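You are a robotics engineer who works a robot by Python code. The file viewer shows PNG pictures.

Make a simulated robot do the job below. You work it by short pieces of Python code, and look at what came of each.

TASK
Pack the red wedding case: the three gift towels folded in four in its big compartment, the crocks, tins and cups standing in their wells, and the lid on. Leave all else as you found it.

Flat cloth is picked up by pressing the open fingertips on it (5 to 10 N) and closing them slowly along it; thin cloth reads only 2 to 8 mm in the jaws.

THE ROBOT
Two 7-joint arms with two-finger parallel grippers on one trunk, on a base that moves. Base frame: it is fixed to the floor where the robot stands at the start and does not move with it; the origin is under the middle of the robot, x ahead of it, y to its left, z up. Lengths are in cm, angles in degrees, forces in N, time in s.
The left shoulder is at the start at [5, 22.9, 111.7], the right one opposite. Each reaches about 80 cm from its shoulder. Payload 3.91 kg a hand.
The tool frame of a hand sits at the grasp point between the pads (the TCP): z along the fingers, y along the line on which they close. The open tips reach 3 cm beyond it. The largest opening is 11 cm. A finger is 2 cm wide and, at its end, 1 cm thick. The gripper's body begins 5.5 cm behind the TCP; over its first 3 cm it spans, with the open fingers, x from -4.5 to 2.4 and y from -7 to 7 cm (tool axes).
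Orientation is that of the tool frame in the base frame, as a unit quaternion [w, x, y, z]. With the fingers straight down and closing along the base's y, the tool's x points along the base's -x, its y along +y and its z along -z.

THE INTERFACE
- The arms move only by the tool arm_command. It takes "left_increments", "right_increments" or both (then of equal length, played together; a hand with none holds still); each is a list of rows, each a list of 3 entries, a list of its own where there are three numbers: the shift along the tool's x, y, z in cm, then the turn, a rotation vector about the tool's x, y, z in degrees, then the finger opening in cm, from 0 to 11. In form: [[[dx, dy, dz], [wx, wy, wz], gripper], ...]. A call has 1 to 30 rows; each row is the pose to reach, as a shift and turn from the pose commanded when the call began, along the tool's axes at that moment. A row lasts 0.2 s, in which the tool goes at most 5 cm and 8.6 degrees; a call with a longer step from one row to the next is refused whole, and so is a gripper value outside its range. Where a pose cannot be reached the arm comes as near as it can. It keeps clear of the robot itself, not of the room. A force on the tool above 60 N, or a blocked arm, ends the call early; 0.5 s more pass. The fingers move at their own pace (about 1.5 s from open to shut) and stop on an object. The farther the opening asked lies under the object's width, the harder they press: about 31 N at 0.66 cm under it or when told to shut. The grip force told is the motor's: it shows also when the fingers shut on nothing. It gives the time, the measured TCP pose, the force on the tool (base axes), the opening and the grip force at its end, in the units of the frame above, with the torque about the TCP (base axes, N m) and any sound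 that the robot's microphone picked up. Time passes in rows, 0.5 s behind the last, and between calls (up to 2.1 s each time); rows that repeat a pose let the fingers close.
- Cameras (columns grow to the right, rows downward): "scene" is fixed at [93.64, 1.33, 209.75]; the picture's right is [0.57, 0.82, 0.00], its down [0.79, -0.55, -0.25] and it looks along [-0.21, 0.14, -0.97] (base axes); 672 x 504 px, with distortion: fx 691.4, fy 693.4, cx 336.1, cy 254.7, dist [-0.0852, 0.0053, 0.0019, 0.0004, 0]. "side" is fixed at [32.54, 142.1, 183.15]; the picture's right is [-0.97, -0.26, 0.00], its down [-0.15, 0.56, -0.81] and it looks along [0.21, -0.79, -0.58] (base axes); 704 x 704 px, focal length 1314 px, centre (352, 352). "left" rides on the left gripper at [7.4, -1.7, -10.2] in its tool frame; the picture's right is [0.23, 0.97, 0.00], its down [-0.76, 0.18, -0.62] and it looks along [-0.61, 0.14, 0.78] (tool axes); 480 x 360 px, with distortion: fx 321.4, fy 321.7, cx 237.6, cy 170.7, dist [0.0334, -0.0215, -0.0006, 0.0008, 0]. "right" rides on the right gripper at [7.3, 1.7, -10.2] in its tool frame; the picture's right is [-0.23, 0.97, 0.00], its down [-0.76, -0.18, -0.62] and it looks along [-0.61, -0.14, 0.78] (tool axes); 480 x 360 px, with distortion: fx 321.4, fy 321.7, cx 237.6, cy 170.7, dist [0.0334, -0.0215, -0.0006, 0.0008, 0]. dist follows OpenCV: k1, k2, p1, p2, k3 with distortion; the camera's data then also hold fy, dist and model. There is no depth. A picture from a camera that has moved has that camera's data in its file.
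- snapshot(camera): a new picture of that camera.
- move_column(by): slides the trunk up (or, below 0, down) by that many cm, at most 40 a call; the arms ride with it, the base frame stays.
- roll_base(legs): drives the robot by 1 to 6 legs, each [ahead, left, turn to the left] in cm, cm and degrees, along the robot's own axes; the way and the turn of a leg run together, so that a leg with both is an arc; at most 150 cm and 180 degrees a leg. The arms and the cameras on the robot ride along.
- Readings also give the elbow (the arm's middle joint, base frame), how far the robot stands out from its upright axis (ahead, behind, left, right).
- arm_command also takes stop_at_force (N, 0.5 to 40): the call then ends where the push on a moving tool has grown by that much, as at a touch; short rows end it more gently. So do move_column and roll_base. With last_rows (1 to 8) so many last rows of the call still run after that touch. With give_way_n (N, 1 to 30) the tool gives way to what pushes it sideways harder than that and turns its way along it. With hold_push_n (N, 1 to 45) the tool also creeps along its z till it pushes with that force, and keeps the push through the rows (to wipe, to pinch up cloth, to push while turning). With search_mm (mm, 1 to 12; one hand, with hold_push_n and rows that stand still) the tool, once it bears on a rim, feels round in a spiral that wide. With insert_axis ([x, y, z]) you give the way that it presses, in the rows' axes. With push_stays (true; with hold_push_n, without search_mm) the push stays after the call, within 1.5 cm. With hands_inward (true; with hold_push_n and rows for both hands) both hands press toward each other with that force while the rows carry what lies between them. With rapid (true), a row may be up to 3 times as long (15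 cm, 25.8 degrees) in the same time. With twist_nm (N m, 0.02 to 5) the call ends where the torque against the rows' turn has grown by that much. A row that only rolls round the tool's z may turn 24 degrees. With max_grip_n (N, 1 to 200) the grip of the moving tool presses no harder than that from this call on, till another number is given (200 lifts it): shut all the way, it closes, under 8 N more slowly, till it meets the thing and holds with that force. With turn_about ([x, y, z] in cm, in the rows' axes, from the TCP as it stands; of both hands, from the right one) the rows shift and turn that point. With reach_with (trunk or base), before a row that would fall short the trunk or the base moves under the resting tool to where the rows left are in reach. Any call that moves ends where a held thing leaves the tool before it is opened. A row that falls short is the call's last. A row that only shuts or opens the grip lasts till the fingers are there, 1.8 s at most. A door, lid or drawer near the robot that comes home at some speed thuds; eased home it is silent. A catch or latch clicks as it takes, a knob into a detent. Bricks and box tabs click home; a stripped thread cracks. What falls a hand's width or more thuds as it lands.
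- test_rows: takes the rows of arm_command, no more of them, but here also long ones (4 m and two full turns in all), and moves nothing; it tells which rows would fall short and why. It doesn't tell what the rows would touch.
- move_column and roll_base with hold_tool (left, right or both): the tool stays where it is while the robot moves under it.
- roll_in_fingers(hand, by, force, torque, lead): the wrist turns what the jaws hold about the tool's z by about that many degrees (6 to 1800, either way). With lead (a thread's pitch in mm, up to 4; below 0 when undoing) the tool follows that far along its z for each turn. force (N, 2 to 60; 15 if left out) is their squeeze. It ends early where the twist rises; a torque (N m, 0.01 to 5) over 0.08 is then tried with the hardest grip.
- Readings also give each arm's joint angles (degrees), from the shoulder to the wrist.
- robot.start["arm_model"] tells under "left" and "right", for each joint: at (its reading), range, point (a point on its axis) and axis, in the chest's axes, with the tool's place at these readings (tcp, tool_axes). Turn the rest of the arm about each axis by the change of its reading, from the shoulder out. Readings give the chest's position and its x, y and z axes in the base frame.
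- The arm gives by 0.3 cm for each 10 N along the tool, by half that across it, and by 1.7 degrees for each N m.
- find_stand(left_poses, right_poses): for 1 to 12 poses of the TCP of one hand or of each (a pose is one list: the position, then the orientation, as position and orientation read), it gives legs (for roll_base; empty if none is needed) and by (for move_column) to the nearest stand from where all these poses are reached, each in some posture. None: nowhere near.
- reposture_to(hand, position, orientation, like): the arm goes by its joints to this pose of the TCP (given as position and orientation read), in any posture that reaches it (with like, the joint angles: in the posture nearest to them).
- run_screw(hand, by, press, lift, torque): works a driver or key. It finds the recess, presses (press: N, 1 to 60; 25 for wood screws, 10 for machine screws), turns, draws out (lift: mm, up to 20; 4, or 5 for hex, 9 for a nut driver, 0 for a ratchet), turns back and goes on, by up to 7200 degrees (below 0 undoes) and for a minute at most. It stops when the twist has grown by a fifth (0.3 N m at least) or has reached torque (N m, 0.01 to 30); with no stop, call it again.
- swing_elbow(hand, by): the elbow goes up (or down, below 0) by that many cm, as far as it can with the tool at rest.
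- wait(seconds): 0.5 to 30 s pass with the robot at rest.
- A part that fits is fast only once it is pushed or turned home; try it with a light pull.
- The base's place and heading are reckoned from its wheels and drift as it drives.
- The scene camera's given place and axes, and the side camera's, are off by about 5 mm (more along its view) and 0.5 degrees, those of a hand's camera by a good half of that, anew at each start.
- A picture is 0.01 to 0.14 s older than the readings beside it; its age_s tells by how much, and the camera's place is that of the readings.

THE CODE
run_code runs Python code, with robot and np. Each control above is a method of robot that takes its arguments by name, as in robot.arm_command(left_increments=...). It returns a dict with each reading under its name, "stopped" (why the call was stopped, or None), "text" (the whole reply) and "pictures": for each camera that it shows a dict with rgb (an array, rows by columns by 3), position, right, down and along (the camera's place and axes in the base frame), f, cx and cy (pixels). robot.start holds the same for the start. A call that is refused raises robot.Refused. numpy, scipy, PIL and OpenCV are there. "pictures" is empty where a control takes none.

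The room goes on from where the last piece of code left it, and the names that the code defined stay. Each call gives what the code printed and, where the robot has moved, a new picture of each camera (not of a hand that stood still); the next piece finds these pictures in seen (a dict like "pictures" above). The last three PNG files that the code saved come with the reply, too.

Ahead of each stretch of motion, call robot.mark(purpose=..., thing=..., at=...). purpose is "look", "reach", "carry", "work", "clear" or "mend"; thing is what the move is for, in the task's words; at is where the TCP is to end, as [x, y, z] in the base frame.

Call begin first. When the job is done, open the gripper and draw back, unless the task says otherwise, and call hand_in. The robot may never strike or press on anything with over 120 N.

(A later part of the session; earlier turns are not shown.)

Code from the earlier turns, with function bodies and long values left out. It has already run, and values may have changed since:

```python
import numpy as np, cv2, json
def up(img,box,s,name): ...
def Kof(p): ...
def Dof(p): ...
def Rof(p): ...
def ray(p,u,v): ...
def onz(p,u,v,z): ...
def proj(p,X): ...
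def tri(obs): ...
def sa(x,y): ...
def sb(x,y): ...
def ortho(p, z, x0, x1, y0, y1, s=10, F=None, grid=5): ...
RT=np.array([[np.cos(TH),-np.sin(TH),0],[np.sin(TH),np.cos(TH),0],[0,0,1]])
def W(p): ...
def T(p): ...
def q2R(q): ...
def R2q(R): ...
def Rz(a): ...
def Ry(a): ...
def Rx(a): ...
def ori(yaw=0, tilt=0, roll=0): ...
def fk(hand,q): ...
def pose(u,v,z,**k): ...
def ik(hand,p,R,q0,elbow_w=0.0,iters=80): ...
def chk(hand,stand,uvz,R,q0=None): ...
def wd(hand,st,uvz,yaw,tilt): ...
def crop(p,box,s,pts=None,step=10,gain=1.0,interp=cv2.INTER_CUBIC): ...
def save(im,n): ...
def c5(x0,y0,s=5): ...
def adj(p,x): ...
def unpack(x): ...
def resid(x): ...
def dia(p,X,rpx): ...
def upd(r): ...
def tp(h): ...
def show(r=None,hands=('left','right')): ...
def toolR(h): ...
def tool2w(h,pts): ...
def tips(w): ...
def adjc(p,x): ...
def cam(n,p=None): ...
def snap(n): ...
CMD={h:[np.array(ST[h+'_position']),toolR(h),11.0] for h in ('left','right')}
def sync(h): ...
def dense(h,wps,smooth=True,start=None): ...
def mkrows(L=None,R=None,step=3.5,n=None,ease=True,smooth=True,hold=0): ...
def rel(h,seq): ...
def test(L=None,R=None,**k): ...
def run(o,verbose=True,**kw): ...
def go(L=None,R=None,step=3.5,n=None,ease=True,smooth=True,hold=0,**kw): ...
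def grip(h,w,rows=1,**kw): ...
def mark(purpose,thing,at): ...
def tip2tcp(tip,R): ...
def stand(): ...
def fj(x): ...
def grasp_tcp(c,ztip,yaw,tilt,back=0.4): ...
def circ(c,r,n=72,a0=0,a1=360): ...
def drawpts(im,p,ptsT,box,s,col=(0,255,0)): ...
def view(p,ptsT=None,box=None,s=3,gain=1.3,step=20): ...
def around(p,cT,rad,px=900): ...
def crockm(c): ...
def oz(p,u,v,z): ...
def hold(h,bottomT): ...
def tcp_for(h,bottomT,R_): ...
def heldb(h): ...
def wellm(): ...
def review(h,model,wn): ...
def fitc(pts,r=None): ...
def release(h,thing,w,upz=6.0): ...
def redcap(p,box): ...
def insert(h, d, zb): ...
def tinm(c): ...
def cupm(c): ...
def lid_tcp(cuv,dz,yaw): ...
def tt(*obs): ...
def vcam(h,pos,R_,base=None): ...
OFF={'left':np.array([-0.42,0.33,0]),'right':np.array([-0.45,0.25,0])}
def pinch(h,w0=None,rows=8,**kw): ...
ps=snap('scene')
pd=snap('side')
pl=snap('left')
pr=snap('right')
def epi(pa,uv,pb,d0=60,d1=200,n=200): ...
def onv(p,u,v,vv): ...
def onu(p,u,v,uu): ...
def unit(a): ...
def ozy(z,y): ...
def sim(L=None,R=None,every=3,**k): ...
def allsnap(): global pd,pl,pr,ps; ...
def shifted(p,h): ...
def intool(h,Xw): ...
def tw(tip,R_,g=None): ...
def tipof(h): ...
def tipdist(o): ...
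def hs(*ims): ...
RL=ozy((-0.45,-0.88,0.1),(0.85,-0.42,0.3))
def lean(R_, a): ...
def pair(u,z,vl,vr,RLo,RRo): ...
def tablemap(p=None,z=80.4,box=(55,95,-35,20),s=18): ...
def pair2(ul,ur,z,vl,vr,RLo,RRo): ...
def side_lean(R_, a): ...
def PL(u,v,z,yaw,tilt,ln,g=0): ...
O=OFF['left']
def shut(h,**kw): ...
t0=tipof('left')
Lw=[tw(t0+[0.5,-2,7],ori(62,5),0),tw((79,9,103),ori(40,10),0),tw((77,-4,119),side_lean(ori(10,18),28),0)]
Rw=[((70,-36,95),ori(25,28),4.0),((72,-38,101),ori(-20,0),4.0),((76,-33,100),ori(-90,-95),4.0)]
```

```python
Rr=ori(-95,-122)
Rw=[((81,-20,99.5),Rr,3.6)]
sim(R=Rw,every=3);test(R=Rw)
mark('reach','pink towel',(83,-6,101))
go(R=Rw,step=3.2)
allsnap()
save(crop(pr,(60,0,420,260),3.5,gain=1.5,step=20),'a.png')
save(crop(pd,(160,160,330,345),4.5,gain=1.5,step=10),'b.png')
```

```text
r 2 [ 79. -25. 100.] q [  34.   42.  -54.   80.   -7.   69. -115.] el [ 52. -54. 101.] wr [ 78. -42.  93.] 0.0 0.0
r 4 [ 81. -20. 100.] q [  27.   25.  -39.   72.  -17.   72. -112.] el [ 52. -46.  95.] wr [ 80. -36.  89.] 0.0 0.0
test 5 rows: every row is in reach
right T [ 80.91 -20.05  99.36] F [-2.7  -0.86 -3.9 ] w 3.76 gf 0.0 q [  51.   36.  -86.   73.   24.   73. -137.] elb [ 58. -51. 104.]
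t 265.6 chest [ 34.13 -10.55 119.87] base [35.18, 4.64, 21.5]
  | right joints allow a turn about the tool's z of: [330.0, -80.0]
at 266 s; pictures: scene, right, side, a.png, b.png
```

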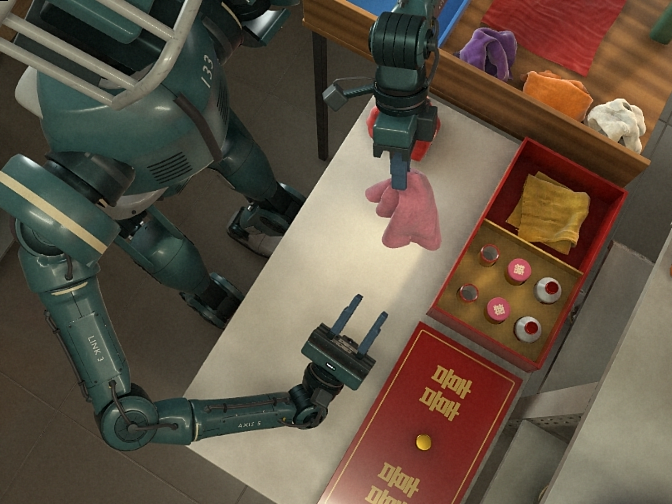

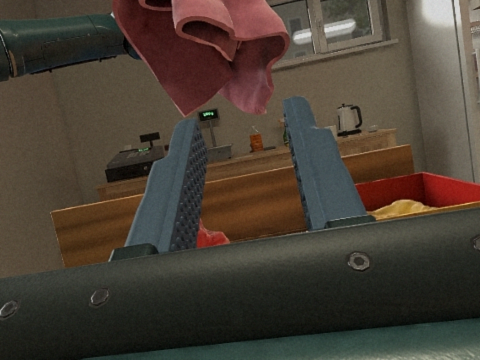

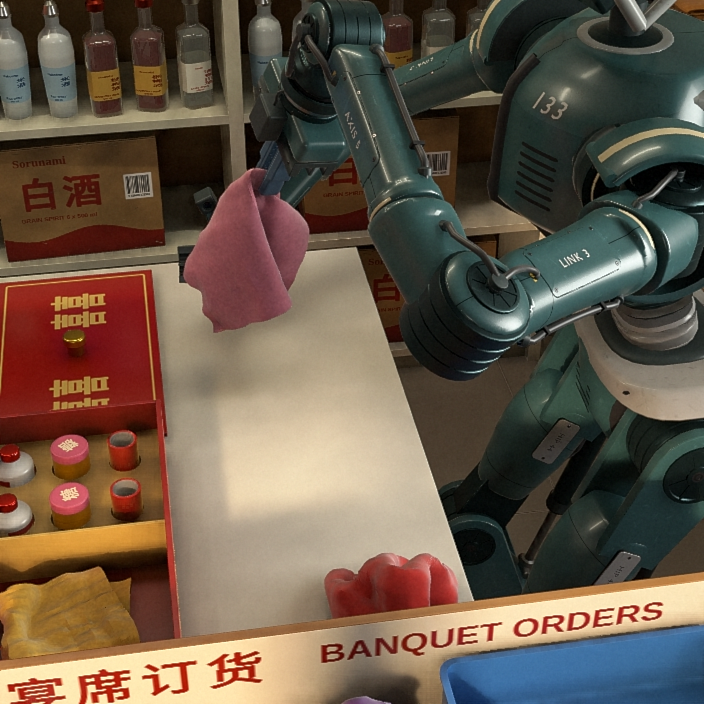

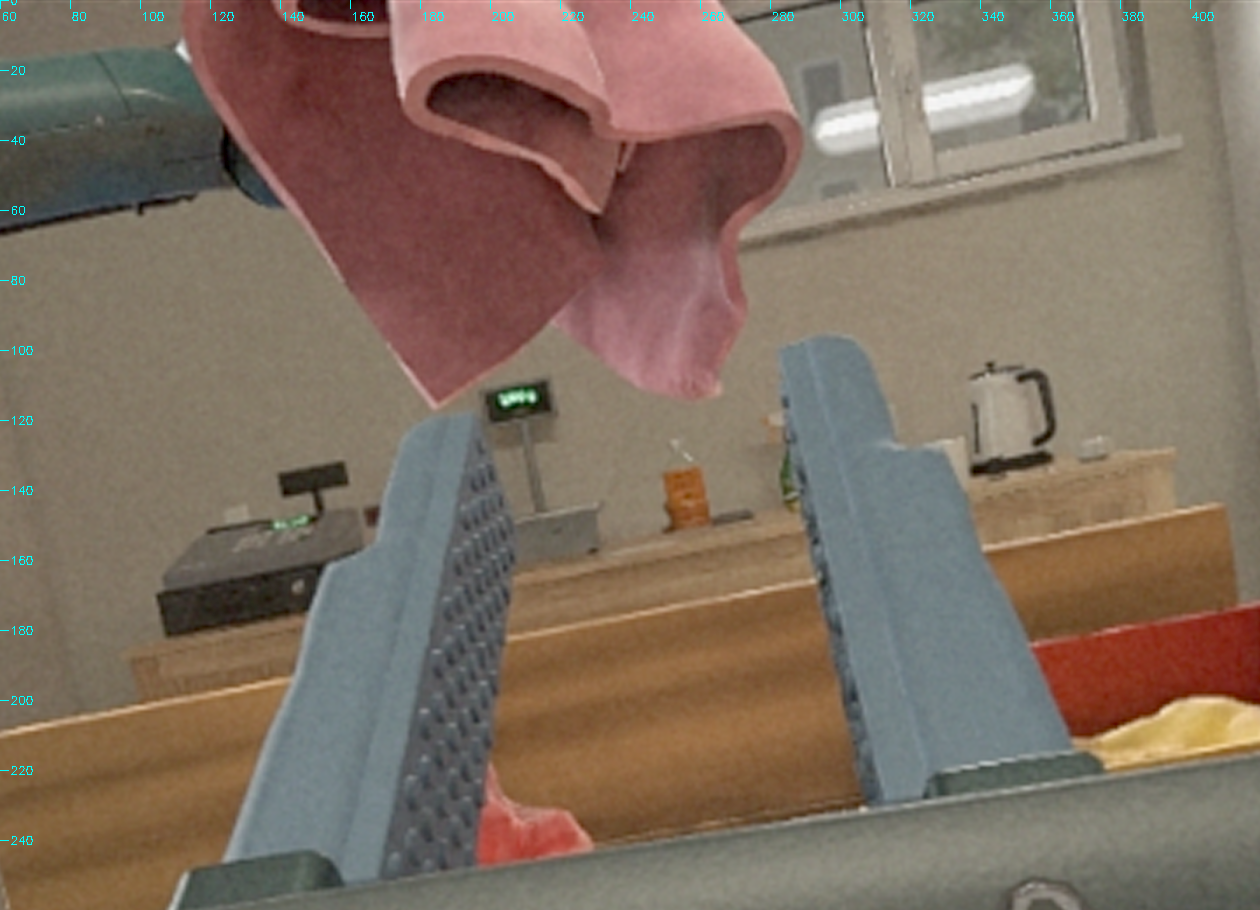

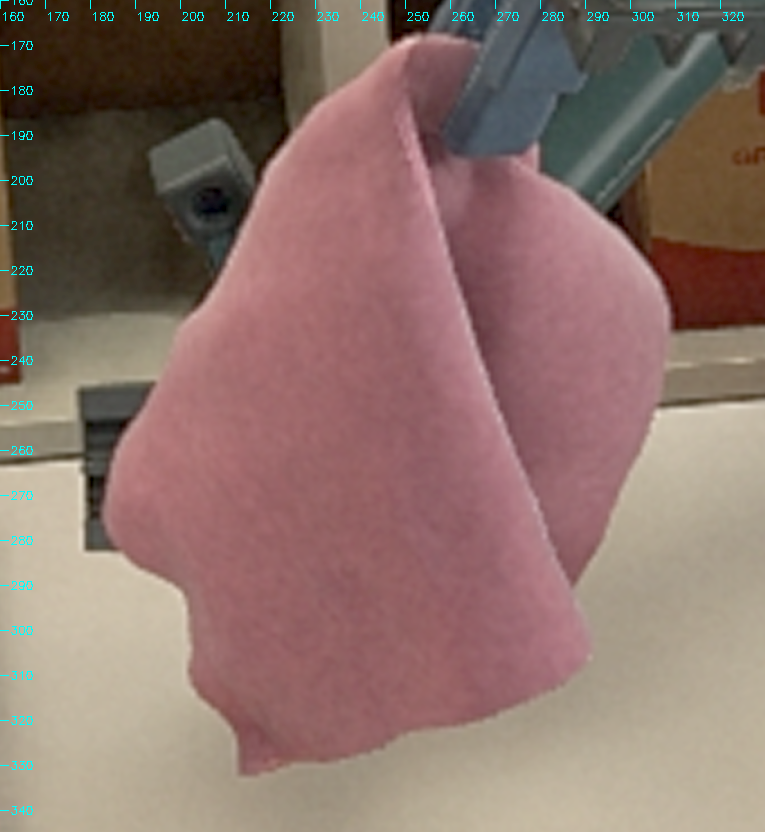

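```python
qr=shifted(pr,'right');ql=shifted(pl,'left')
print('P1',tt((qr,264,111),(pd,213.5,332)))
print('fold',tt((qr,287,38),(pd,184,275)), tt((qr,287,38),(ps,434,248)))
tl=tipof('left')-O
for v in (-12,-10,-8,-6,-4,-2,0):
    X=onv(qr,184,116,v);print(v,X,np.linalg.norm(X-tl).round(1),'side px',proj(pd,W(X)).round(0) if 'proj' in globals() else '', )
print(T(qr['position']))
```

```text
P1 (array([ 83.45,  -2.23, 102.22]), [0.09, 0.09])
fold (array([ 86.  ,  -6.42, 107.14]), [0.1, 0.1]) (array([ 85.68,  -6.44, 107.1 ]), [0.22, 0.22])
-12 [ 77.76 -12.   102.36] 18.1 side px [[257. 279.]]
-10 [ 77.38 -10.   102.54] 17.2 side px [[262. 286.]]
-8 [ 77.    -8.   102.72] 16.5 side px [[267. 294.]]
-6 [ 76.62  -6.   102.91] 16.0 side px [[273. 302.]]
-4 [ 76.24  -4.   103.09] 15.8 side px [[278. 310.]]
-2 [ 75.87  -2.   103.27] 15.8 side px [[284. 318.]]
0 [ 75.49   0.   103.45] 16.1 side px [[290. 327.]]
[ 81.68 -32.73 100.47]
at 266 s; pictures: none, as the robot has not moved
```

```python
qr0=qr
for yaw in (-130,-145,-160,-175):
  for tl_ in (-115,-128):
    R_=ori(yaw,tl_)
    Rw=[(np.array([76.5,-6,103])-10*T(R_[:,2])+[0,-1,0],R_,3.6),(np.array([76.5,-6,103.]),R_,3.6)]
    print(yaw,tl_);sim(R=Rw,every=100)
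```

```text
-130 -115
r 9 [ 76.  -6. 103.] q [   0.    2.  -32.  106.  -58.   21. -113.] el [ 40. -34.  89.] wr [ 65. -19.  95.] 0.0 0.0
-130 -128
r 9 [ 76.  -6. 103.] q [  -1.   -6.  -27.   96.  -40.   38. -135.] el [ 39. -30.  89.] wr [ 67. -17.  91.] 0.0 0.0
-145 -115
r 11 [ 76.  -6. 103.] q [  -8.   -8.  -31.  108.  -53.   14. -134.] el [ 36. -28.  89.] wr [ 62. -16.  95.] 0.0 0.0
-145 -128
r 11 [ 76.  -6. 103.] q [  -8.  -14.  -25.   98.  -39.   35. -151.] el [ 36. -25.  90.] wr [ 64. -15.  91.] 0.1 0.4
-160 -115
r 13 [ 76.  -6. 103.] q [ -16.  -19.  -29.  108.  -46.   14. -157.] el [ 32. -22.  92.] wr [ 60. -13.  95.] 0.4 2.5
-160 -128
r 13 [ 76.  -6. 103.] q [ -13.  -21.  -23.   99.  -37.   34. -165.] el [ 34. -22.  91.] wr [ 63. -13.  92.] 0.6 4.2
-175 -115
r 15 [ 76.  -6. 103.] q [ -20.  -22.  -28.  110.  -48.   11. -164.] el [ 31. -21.  93.] wr [ 59. -13.  96.] 1.6 11.9
-175 -128
r 15 [ 76.  -6. 103.] q [ -17.  -22.  -22.  102.  -40.   32. -170.] el [ 32. -21.  92.] wr [ 61. -14.  92.] 2.1 13.6
at 266 s; pictures: none, as the robot has not moved
```

```python
def yawR(R_,a): return RT@Rz(a)@RT.T@R_
t0=tipof('left');RL1=yawR(CMD['left'][1],50)
Rr=ori(-130,-122)
Lw=[tw(t0+[0,0,1.0],RL1,0)]
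Rw=[(np.array([78.3,-6.6,104])-9.5*T(Rr[:,2]),Rr,3.6)]
test(L=Lw,R=Rw)
go(L=Lw,R=Rw,n=10,hold=3)
allsnap()
save(crop(pr,(60,0,420,260),3.5,gain=1.5,step=20),'a.png')
save(crop(pd,(160,140,360,360),4,gain=1.5,step=10),'b.png')
save(crop(ps,(330,150,470,300),6,gain=1.4,step=10),'c.png')
```

```text
test 9 rows: every row is in reach
left T [ 75.83  -4.04 122.12] F [ 0.12  0.27 -0.8 ] w 0.77 gf 28.4 q [ 113.   32.  -77.  116.   89. -101.  150.] elb [ 66.  25. 131.]
right T [ 73.05 -12.84  98.75] F [-2.97 -0.73 -3.6 ] w 3.76 gf 0.1 q [   5.   26.  -48.  104.   15.   34. -172.] elb [ 41. -46.  92.]
t 268.3 chest [ 34.13 -10.54 119.89] base [35.18, 4.64, 21.5]
  | left joints allow a turn about the tool's z of: [320.0, -20.0] | right joints allow a turn about the tool's z of: [360.0, -40.0]
at 269 s; pictures: scene, right, left, side, a.png, b.png, c.png
```

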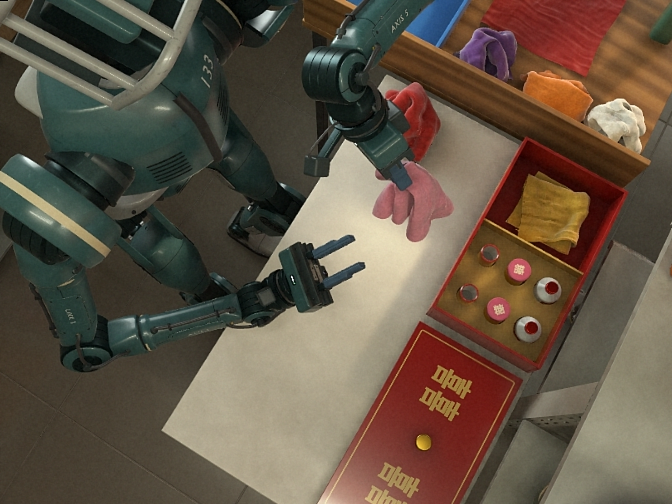

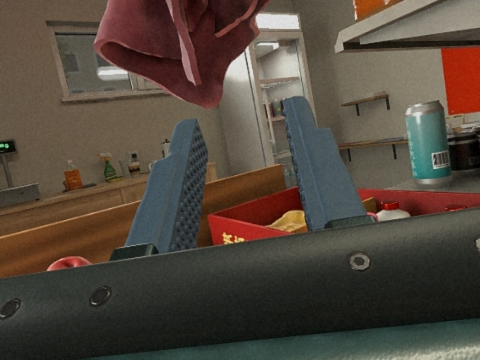

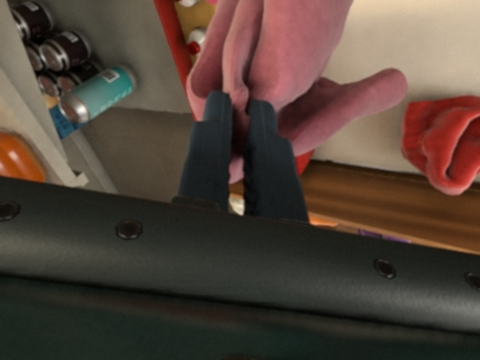

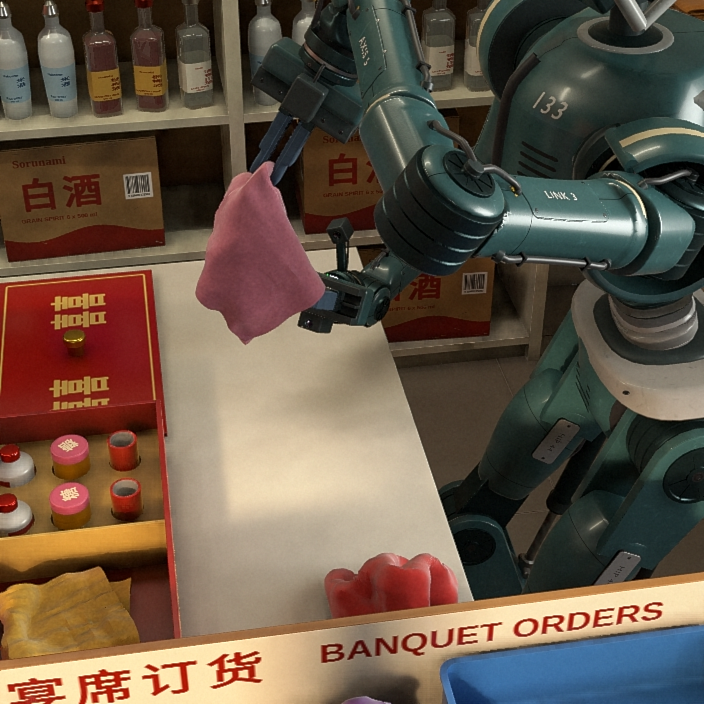

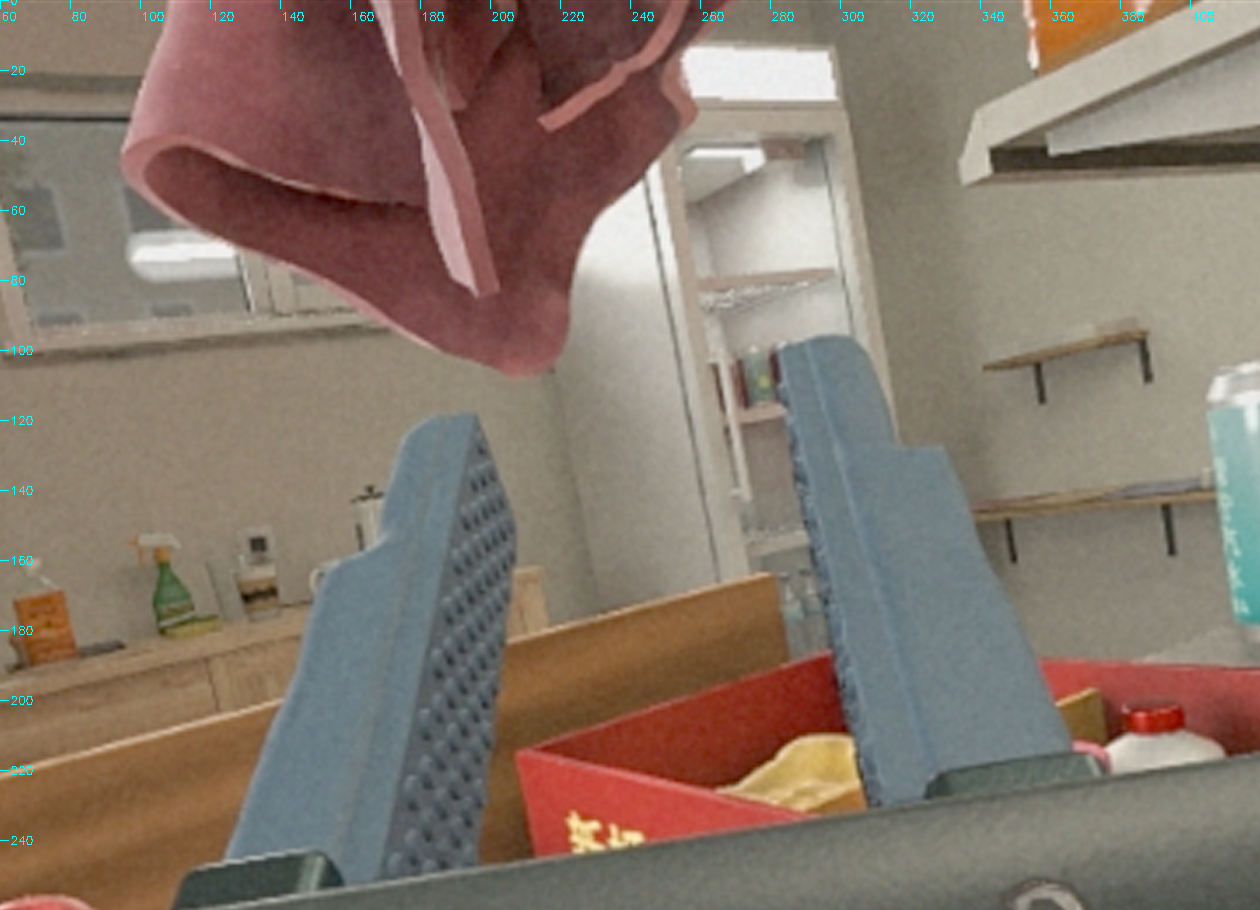

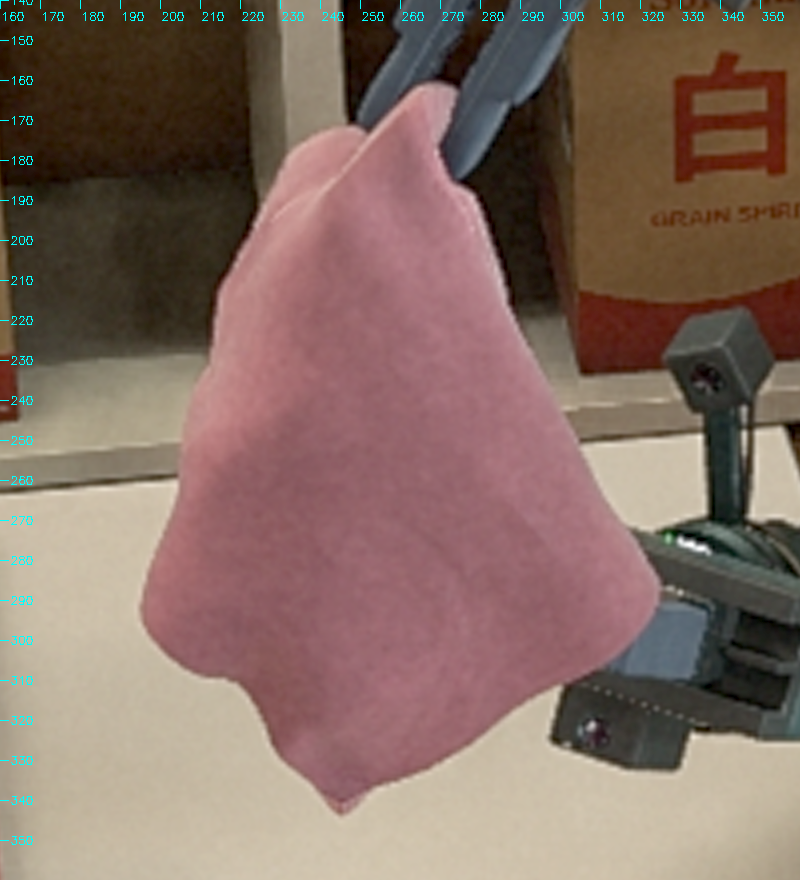

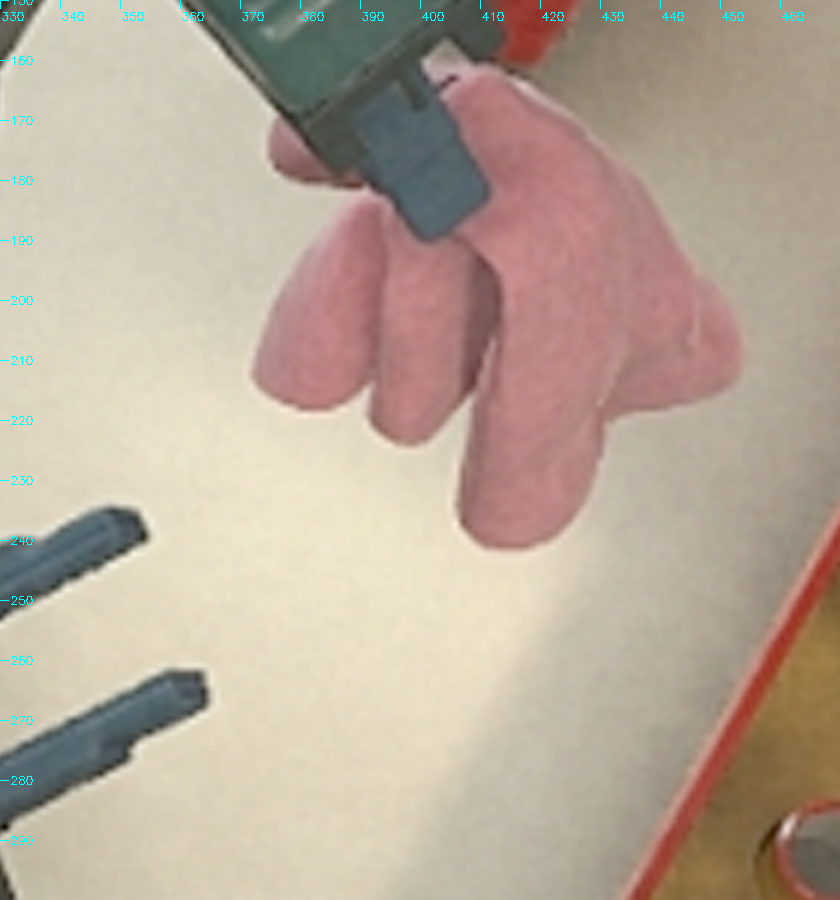

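```python
def moved(cam,c0,c1,ang):
    q=dict(cam);Rr_=Rz(ang)
    q['position']=W(c1)+Rr_@(cam['position']-W(c0))
    for k in ('right','down','along'): q[k]=Rr_@cam[k]
    return q
qr=shifted(pr,'right');tl1=tipof('left')-O
print(tl,tl1)
P1n=tt((qr,213,106),(pd,245,343));print('P1 now',P1n)
for ang in (42,46,50,54):
    qm=moved(qr0,tl,tl1,ang)
    print(ang,'P1',tl1+Rz(ang)@(np.array([83.45,-2.23,102.22])-tl),'P2',tt((qm,184,116),(qr,198,84)))
```

```text
[ 77.58  -4.38 118.78] [ 77.73  -4.44 119.51]
P1 now (array([ 80.47,   1.12, 102.75]), [0.04, 0.04])
42 P1 [ 80.65   1.09 102.95] P2 (array([ 76.34,  -4.91, 103.69]), [0.14, 0.14])
46 P1 [ 80.26   1.28 102.95] P2 (array([ 76.31,  -4.96, 103.69]), [0.15, 0.15])
50 P1 [ 79.85   1.44 102.95] P2 (array([ 76.29,  -5.02, 103.69]), [0.16, 0.16])
54 P1 [ 79.44   1.58 102.95] P2 (array([ 76.26,  -5.08, 103.69]), [0.17, 0.17])
at 269 s; pictures: none, as the robot has not moved
```

```python
P2=np.array([76.35,-4.95,103.65])
Rr=ori(-128,-122)
def tcp_at(h,P,R_,tool): return np.array(P)+OFF[h]-T(R_@np.array(tool,float))
g=tcp_at('right',P2,Rr,(-0.6,0,0.7))
Rw=[(g-4*T(Rr[:,2])+[0,0,-0.3],Rr,3.0),(g,Rr,2.8)]
test(R=Rw)
mark('reach','pink towel',g)
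go(R=Rw,step=1.6)
allsnap()
save(crop(pr,(100,0,380,240),4,gain=1.6,step=20),'a.png')
save(crop(pd,(160,140,360,360),4,gain=1.5,step=10),'b.png')
```

```text
test 4 rows: every row is in reach
right T [ 75.25  -5.45 103.58] F [-3.15 -0.87 -4.  ] w 2.86 gf 0.0 q [   7.   10.  -43.  104.  -10.   22. -154.] elb [ 43. -38.  90.]
t 271.8 chest [ 34.12 -10.51 119.81] base [35.18, 4.64, 21.5]
  | right joints allow a turn about the tool's z of: [360.0, -40.0]
at 272 s; pictures: scene, right, side, a.png, b.png
```

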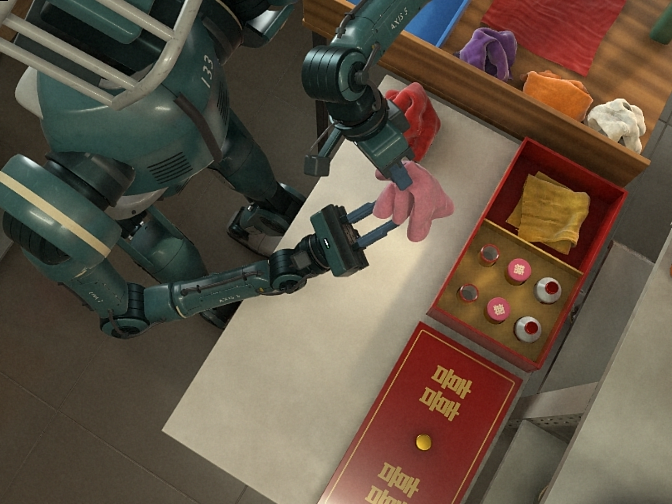

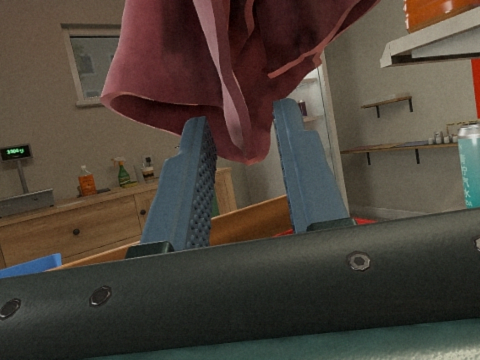

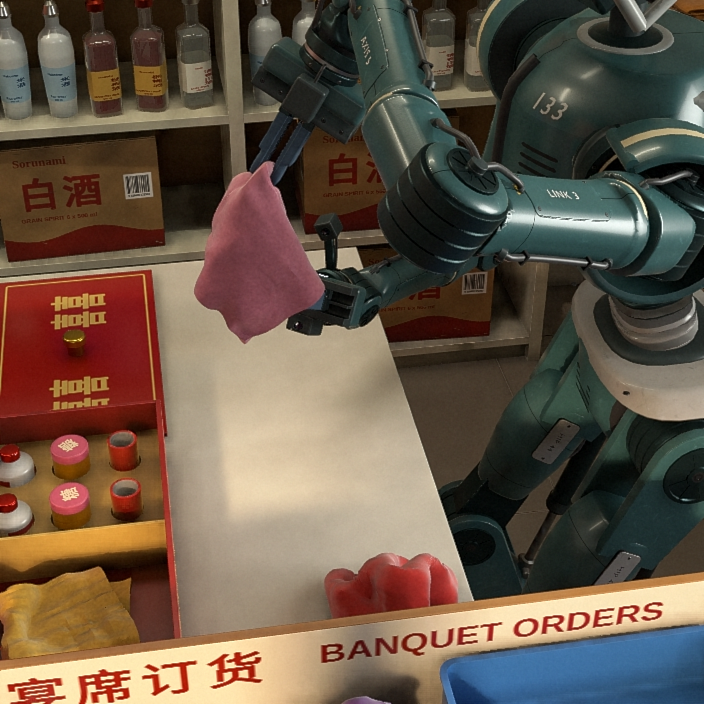

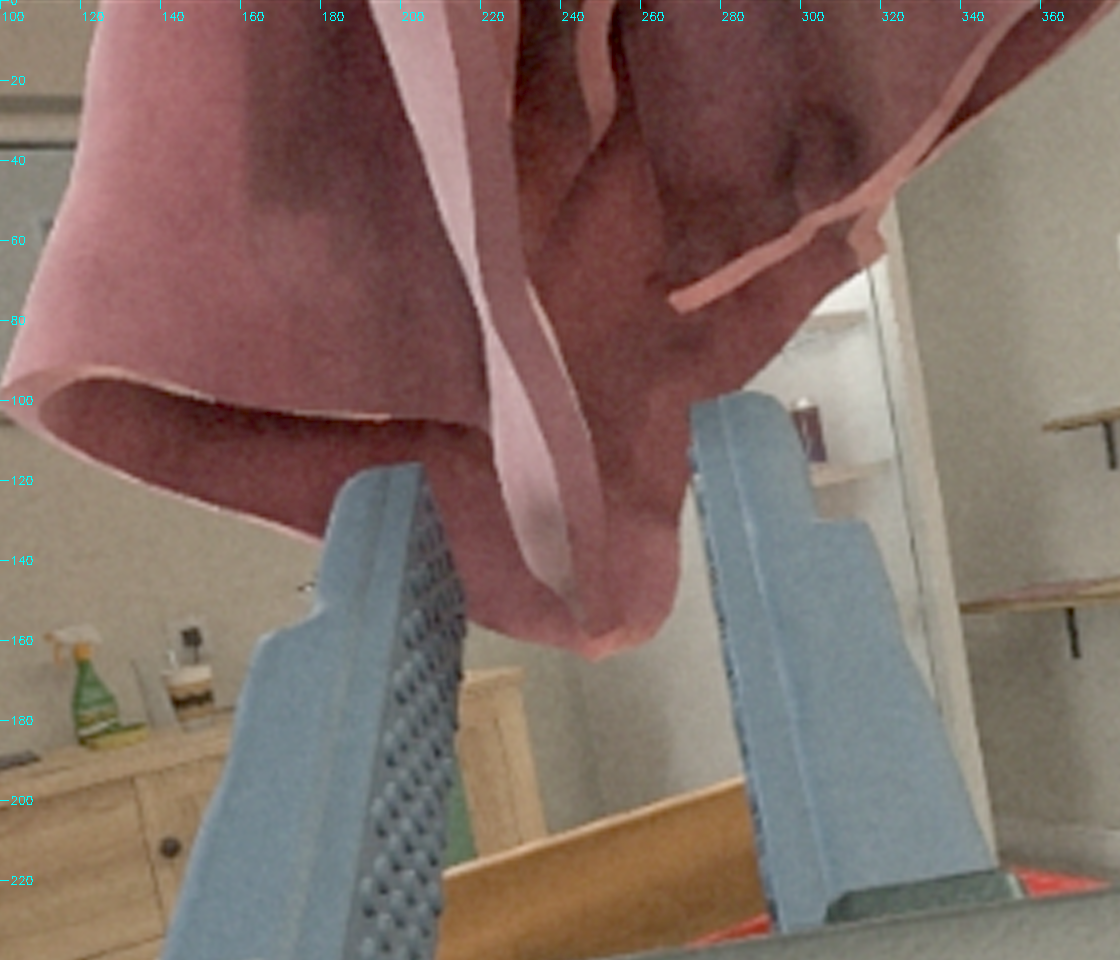

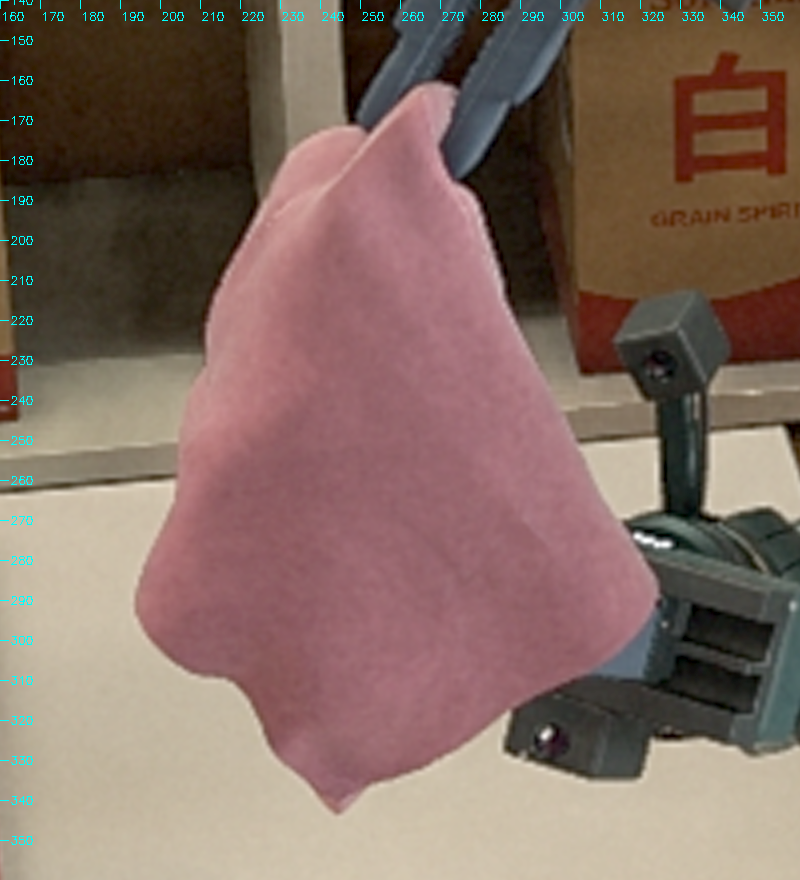

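```python
q2=shifted(pr,'right')
X,res=tt((qr,198,84),(q2,247,156));print(X,res,intool('right',X))
print(intool('right',P2),proj(q2,W(P2)))
ti=intool('right',X)
if abs(ti[0]+0.5)<0.7 and -0.3<ti[2]<1.4:
    grip('right',0.0,rows=2,max_grip_n=200)
    allsnap()
    save(crop(pr,(100,0,380,240),4,gain=1.6,step=20),'a.png')
```

```text
[ 76.8   -3.95 103.72] [0.03, 0.03] [-0.95 -0.19  1.82]
[-0.46  0.06  0.88] [[251.51 158.48]]
at 272 s; pictures: none, as the robot has not moved
```

```python
p0=T(CMD['right'][0]);R_=CMD['right'][1]
p1=p0+T(R_@np.array([-0.25,-0.1,0.8]))
run({'right':[(W(p1),R_,2.4),(W(p1),R_,0.0),(W(p1),R_,0.0)]},max_grip_n=200)
allsnap()
save(crop(pr,(100,0,380,240),4,gain=1.6,step=20),'a.png')
```

```text
right T [ 75.66  -4.78 103.78] F [-3.55 -0.8  -3.8 ] w 0.26 gf 31.5 q [   7.    8.  -42.  103.  -14.   22. -150.] elb [ 43. -37.  89.]
t 272.9 chest [ 34.12 -10.53 119.78] base [35.18, 4.64, 21.5]
  | right joints allow a turn about the tool's z of: [360.0, -40.0]
at 274 s; pictures: scene, right, side, a.png
```

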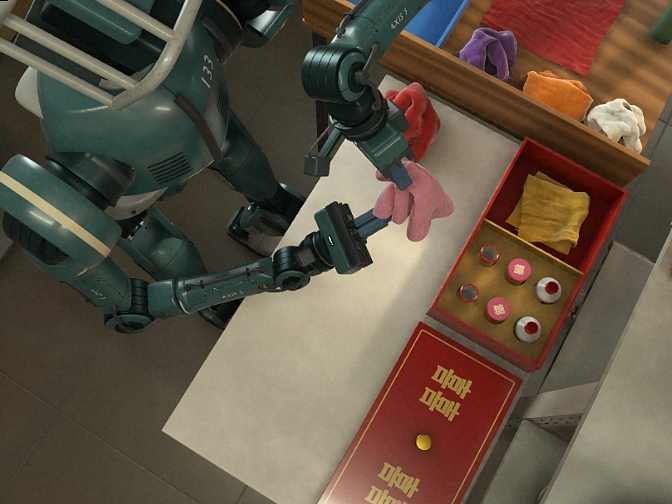

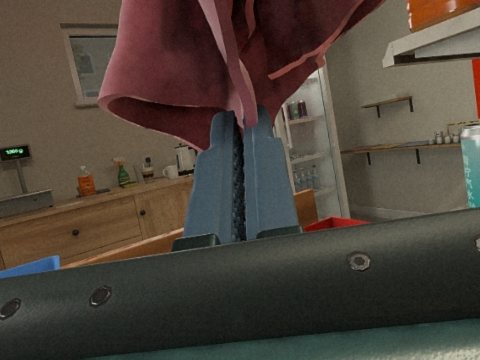

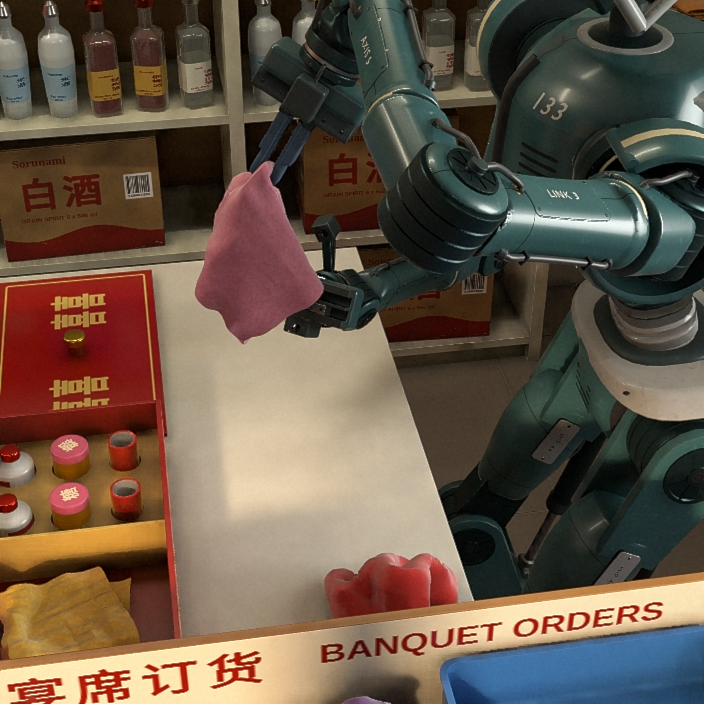

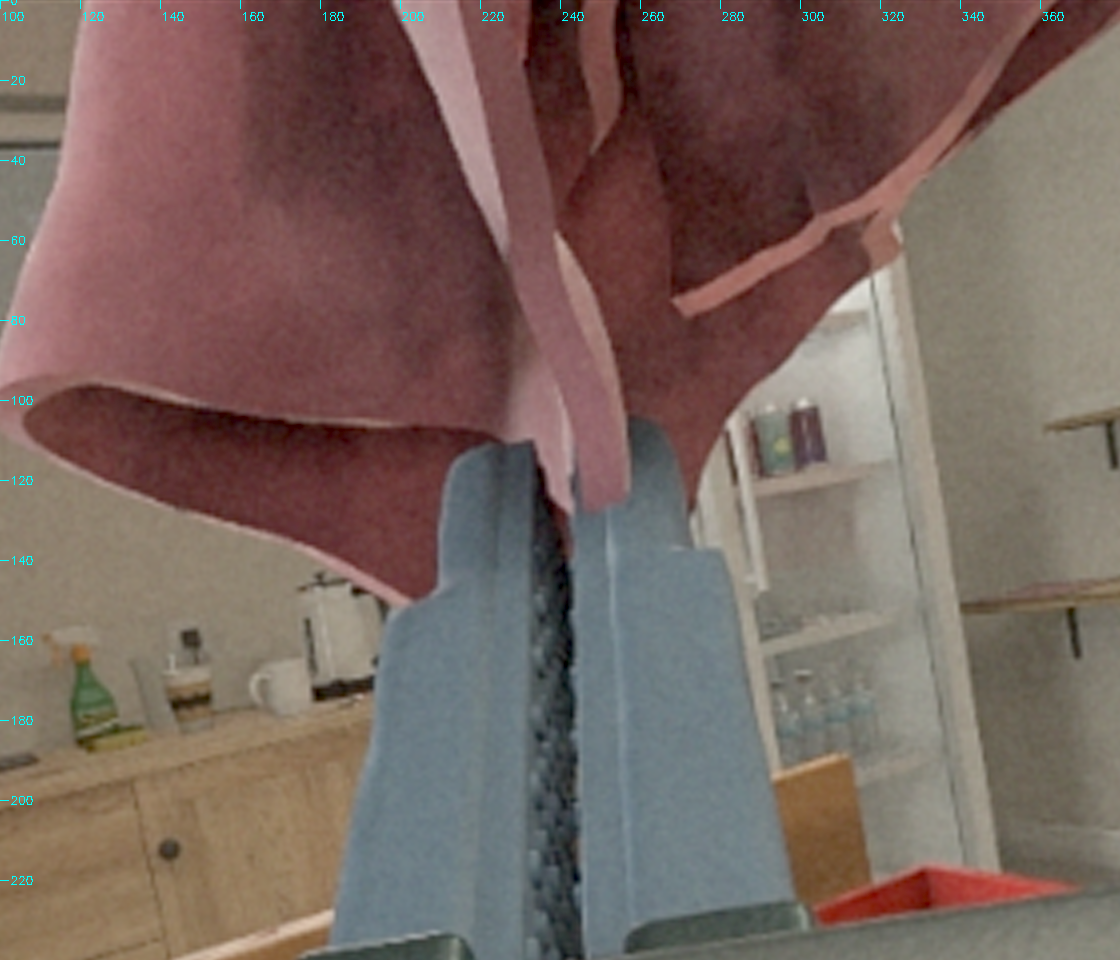

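```python
Rw=[tw((75.3,-5.8,111),ori(-122,-75),0),tw((74.6,-7.8,117),ori(-112,-25),0)]
Lw=[tw((79.6,3.0,117),side_lean(ori(30,15),30),0),tw((79.1,2.8,112),side_lean(ori(-5,10),50),0)]
o=mkrows(Lw,Rw,step=3)
print([round(np.linalg.norm((a[0]+3*a[1][:,2])-(b[0]+3*b[1][:,2])),1) for a,b in zip(o['left'],o['right'])],tipdist())
sim(L=Lw,R=Rw,every=4);test(L=Lw,R=Rw)
```

```text
Traceback (most recent call last):
  File "code121", line 4, in <module>
    print([round(np.linalg.norm((a[0]+3*a[1][:,2])-(b[0]+3*b[1][:,2])),1) for a,b in zip(o['left'],o['right'])],tipdist())
                                                                                                                ~~~~~~~^^
TypeError: tipdist() missing 1 required positional argument: 'o'
at 274 s; pictures: none, as the robot has not moved
```

```python
print(tipdist(o))
sim(L=Lw,R=Rw,every=4);r=test(L=Lw,R=Rw)
```

```text
[13.8 13.  12.4 12.  11.8 11.8 11.8 11.7 11.4 11.1 11.  10.9 10.9 11.1 11.4 11.8 12.3 12.6]
l 3 [ 78.   1. 121.] q [127.  47. -96. 115. 103. -79. 122.] el [ 59.  33. 133.] wr [ 70.   5. 138.] 0.0 0.0
l 7 [ 79.   4. 120.] q [115.  55. -89. 110. 111. -79.  93.] el [ 59.  36. 128.] wr [ 75.  12. 137.] 0.0 0.0
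l 11 [ 79.   5. 117.] q [ 93.  64. -71. 115. 110. -70.  70.] el [ 57.  38. 121.] wr [ 74.  16. 131.] 0.0 0.0
l 15 [ 79.   5. 114.] q [ 61.  64. -43. 115. 111. -68.  48.] el [ 55.  39. 114.] wr [ 75.  20. 126.] 0.0 0.0
r 3 [ 74.  -7. 108.] q [ 41.  35. -71. 124. -39. -21. -95.] el [ 55. -51. 100.] wr [ 64. -22. 104.] 0.0 0.0
r 7 [ 74.  -8. 112.] q [  92.   41.  -97.  133.   21.  -32. -108.] el [ 62. -54. 120.] wr [ 64. -24. 118.] 0.0 0.0
r 11 [ 74.  -9. 116.] q [ 116.   34.  -98.  121.   90.  -42. -151.] el [ 61. -51. 131.] wr [ 67. -21. 129.] 0.0 0.3
r 15 [ 74.  -9. 120.] q [  92.   17.  -60.  104.   92.  -95. -162.] el [ 68. -42. 122.] wr [ 71. -16. 137.] 0.2 1.0
test 16 rows: every row is in reach
at 274 s; pictures: scene, side
```

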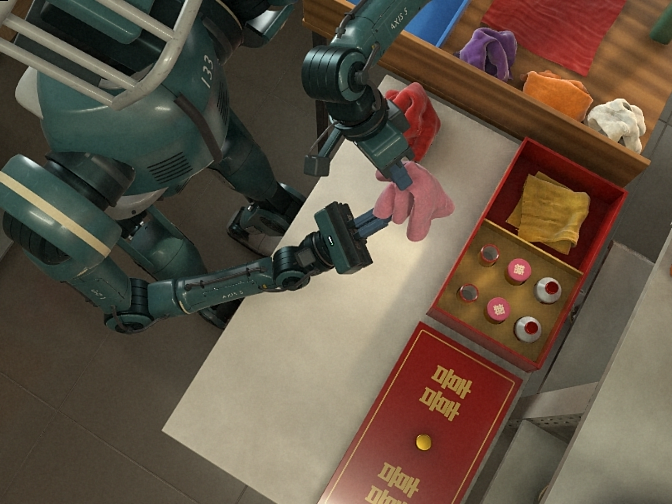

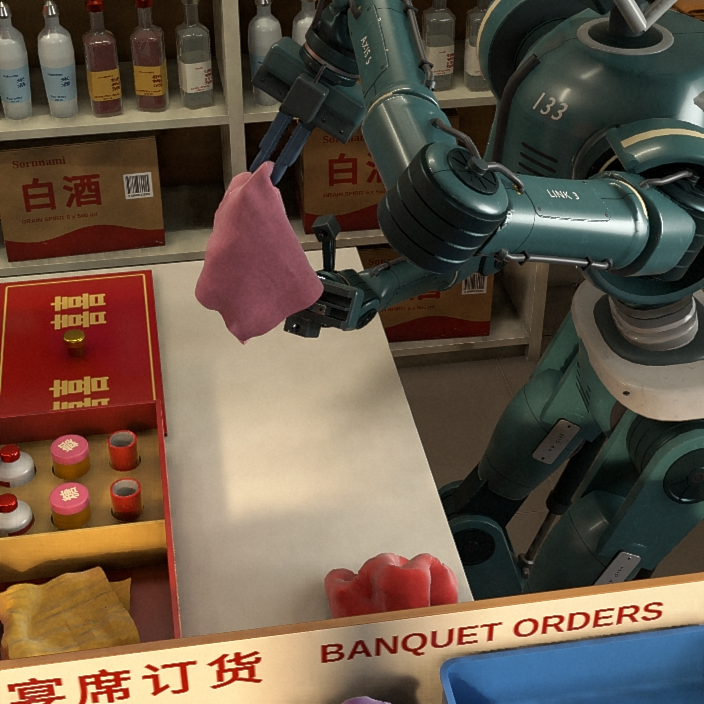

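```python
Rw=[tw((77.5,-6.0,108),ori(-88,-105),0),tw((77,-8.5,113),ori(-80,-62),0),tw((76,-9,117),ori(-92,-25),0)]
Lw=[tw((79,1.0,118.5),side_lean(ori(42,20),22),0),tw((79.5,2.5,116),side_lean(ori(18,13),38),0),tw((78.5,2.4,112),side_lean(ori(-10,10),52),0)]
o=mkrows(Lw,Rw,step=3);print(tipdist(o))
sim(R=Rw,every=2);r=test(L=Lw,R=Rw)
```

```text
[14.1 13.9 13.6 13.4 13.1 13.  12.8 12.7 12.6 12.4 12.2 12.  11.9 11.8 11.7 11.6 11.6 11.7 11.9 12.2 12.5 12.7]
r 1 [ 76.  -6. 104.] q [   8.    7.  -34.  103.  -48.   29. -113.] el [ 44. -36.  89.] wr [ 68. -20.  95.] 0.0 0.0
r 3 [ 77.  -7. 105.] q [ 20.  17. -39. 101. -45.  34. -99.] el [ 49. -42.  92.] wr [ 72. -24.  98.] 0.0 0.0
r 5 [ 78.  -9. 107.] q [ 31.  23. -43.  97. -42.  44. -88.] el [ 54. -45.  96.] wr [ 77. -27. 101.] 0.0 0.0
r 7 [ 78. -10. 108.] q [ 42.  29. -49.  97. -45.  48. -77.] el [ 57. -48. 100.] wr [ 79. -28. 106.] 0.0 0.0
r 9 [ 78. -10. 111.] q [ 56.  34. -56. 100. -51.  51. -62.] el [ 60. -51. 106.] wr [ 80. -29. 113.] 0.0 0.0
r 11 [ 77. -11. 113.] q [ 70.  35. -62.  99. -56.  58. -50.] el [ 62. -51. 112.] wr [ 80. -28. 120.] 0.0 0.0
r 13 [ 77. -11. 116.] q [ 82.  33. -67.  99. -61.  65. -38.] el [ 64. -50. 117.] wr [ 79. -26. 127.] 0.0 0.0
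r 15 [ 77. -11. 118.] q [ 94.  30. -72.  99. -66.  72. -25.] el [ 65. -49. 122.] wr [ 78. -23. 132.] 0.0 0.0
r 17 [ 76. -10. 119.] q [108.  25. -83.  96. -63.  76. -18.] el [ 65. -46. 129.] wr [ 76. -19. 136.] 0.0 0.0
r 18 [ 76. -10. 120.] q [111.  24. -85.  95. -62.  77. -17.] el [ 65. -46. 130.] wr [ 76. -18. 137.] 0.0 0.0
test 19 rows: every row is in reach
at 274 s; pictures: scene, side
```

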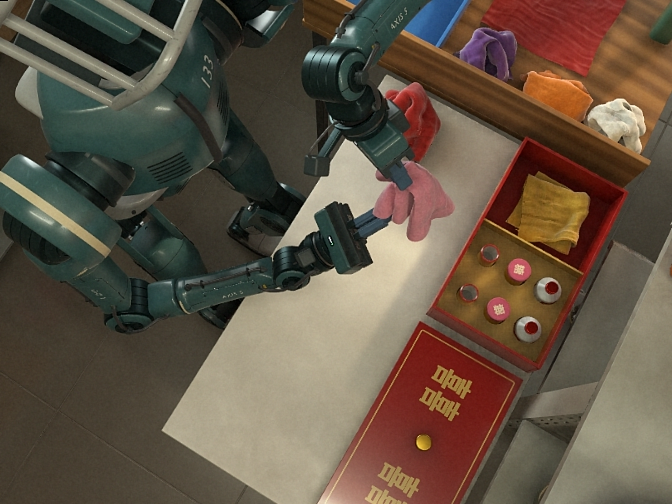

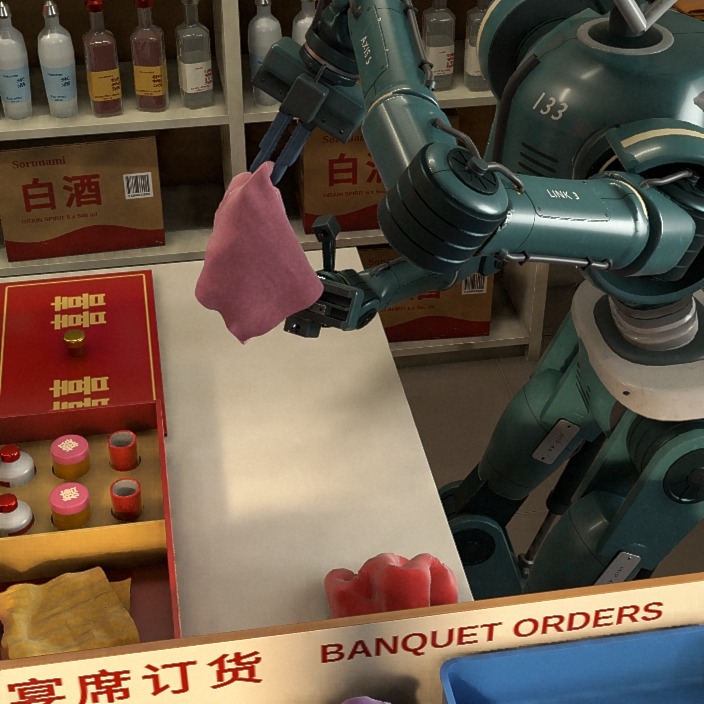

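```python
mark('work','pink towel',Rw[-1][0])
go(L=Lw,R=Rw,step=3)
allsnap()
save(crop(pd,(160,140,400,400),3.5,gain=1.5,step=20),'b.png')
save(crop(ps,(320,150,470,320),5.5,gain=1.4,step=10),'c.png')
```

```text
left T [ 78.16   4.73 113.54] F [ 0.63 -1.5   0.5 ] w 0.77 gf 28.2 q [ 72.  69. -59. 116. 119. -59.  38.] elb [ 54.  40. 117.]
right T [ 75.92 -10.25 119.49] F [-0.38  0.61 -2.1 ] w 0.26 gf 31.8 q [ 132.   21. -112.   95.  -40.   62.  -30.] elb [ 60. -44. 139.]
t 278.6 chest [ 34.13 -10.53 119.82] base [35.19, 4.64, 21.5]
  | left joints allow a turn about the tool's z of: [210.0, -140.0] | right joints allow a turn about the tool's z of: [240.0, -160.0]
at 279 s; pictures: scene, right, left, side, b.png, c.png
```

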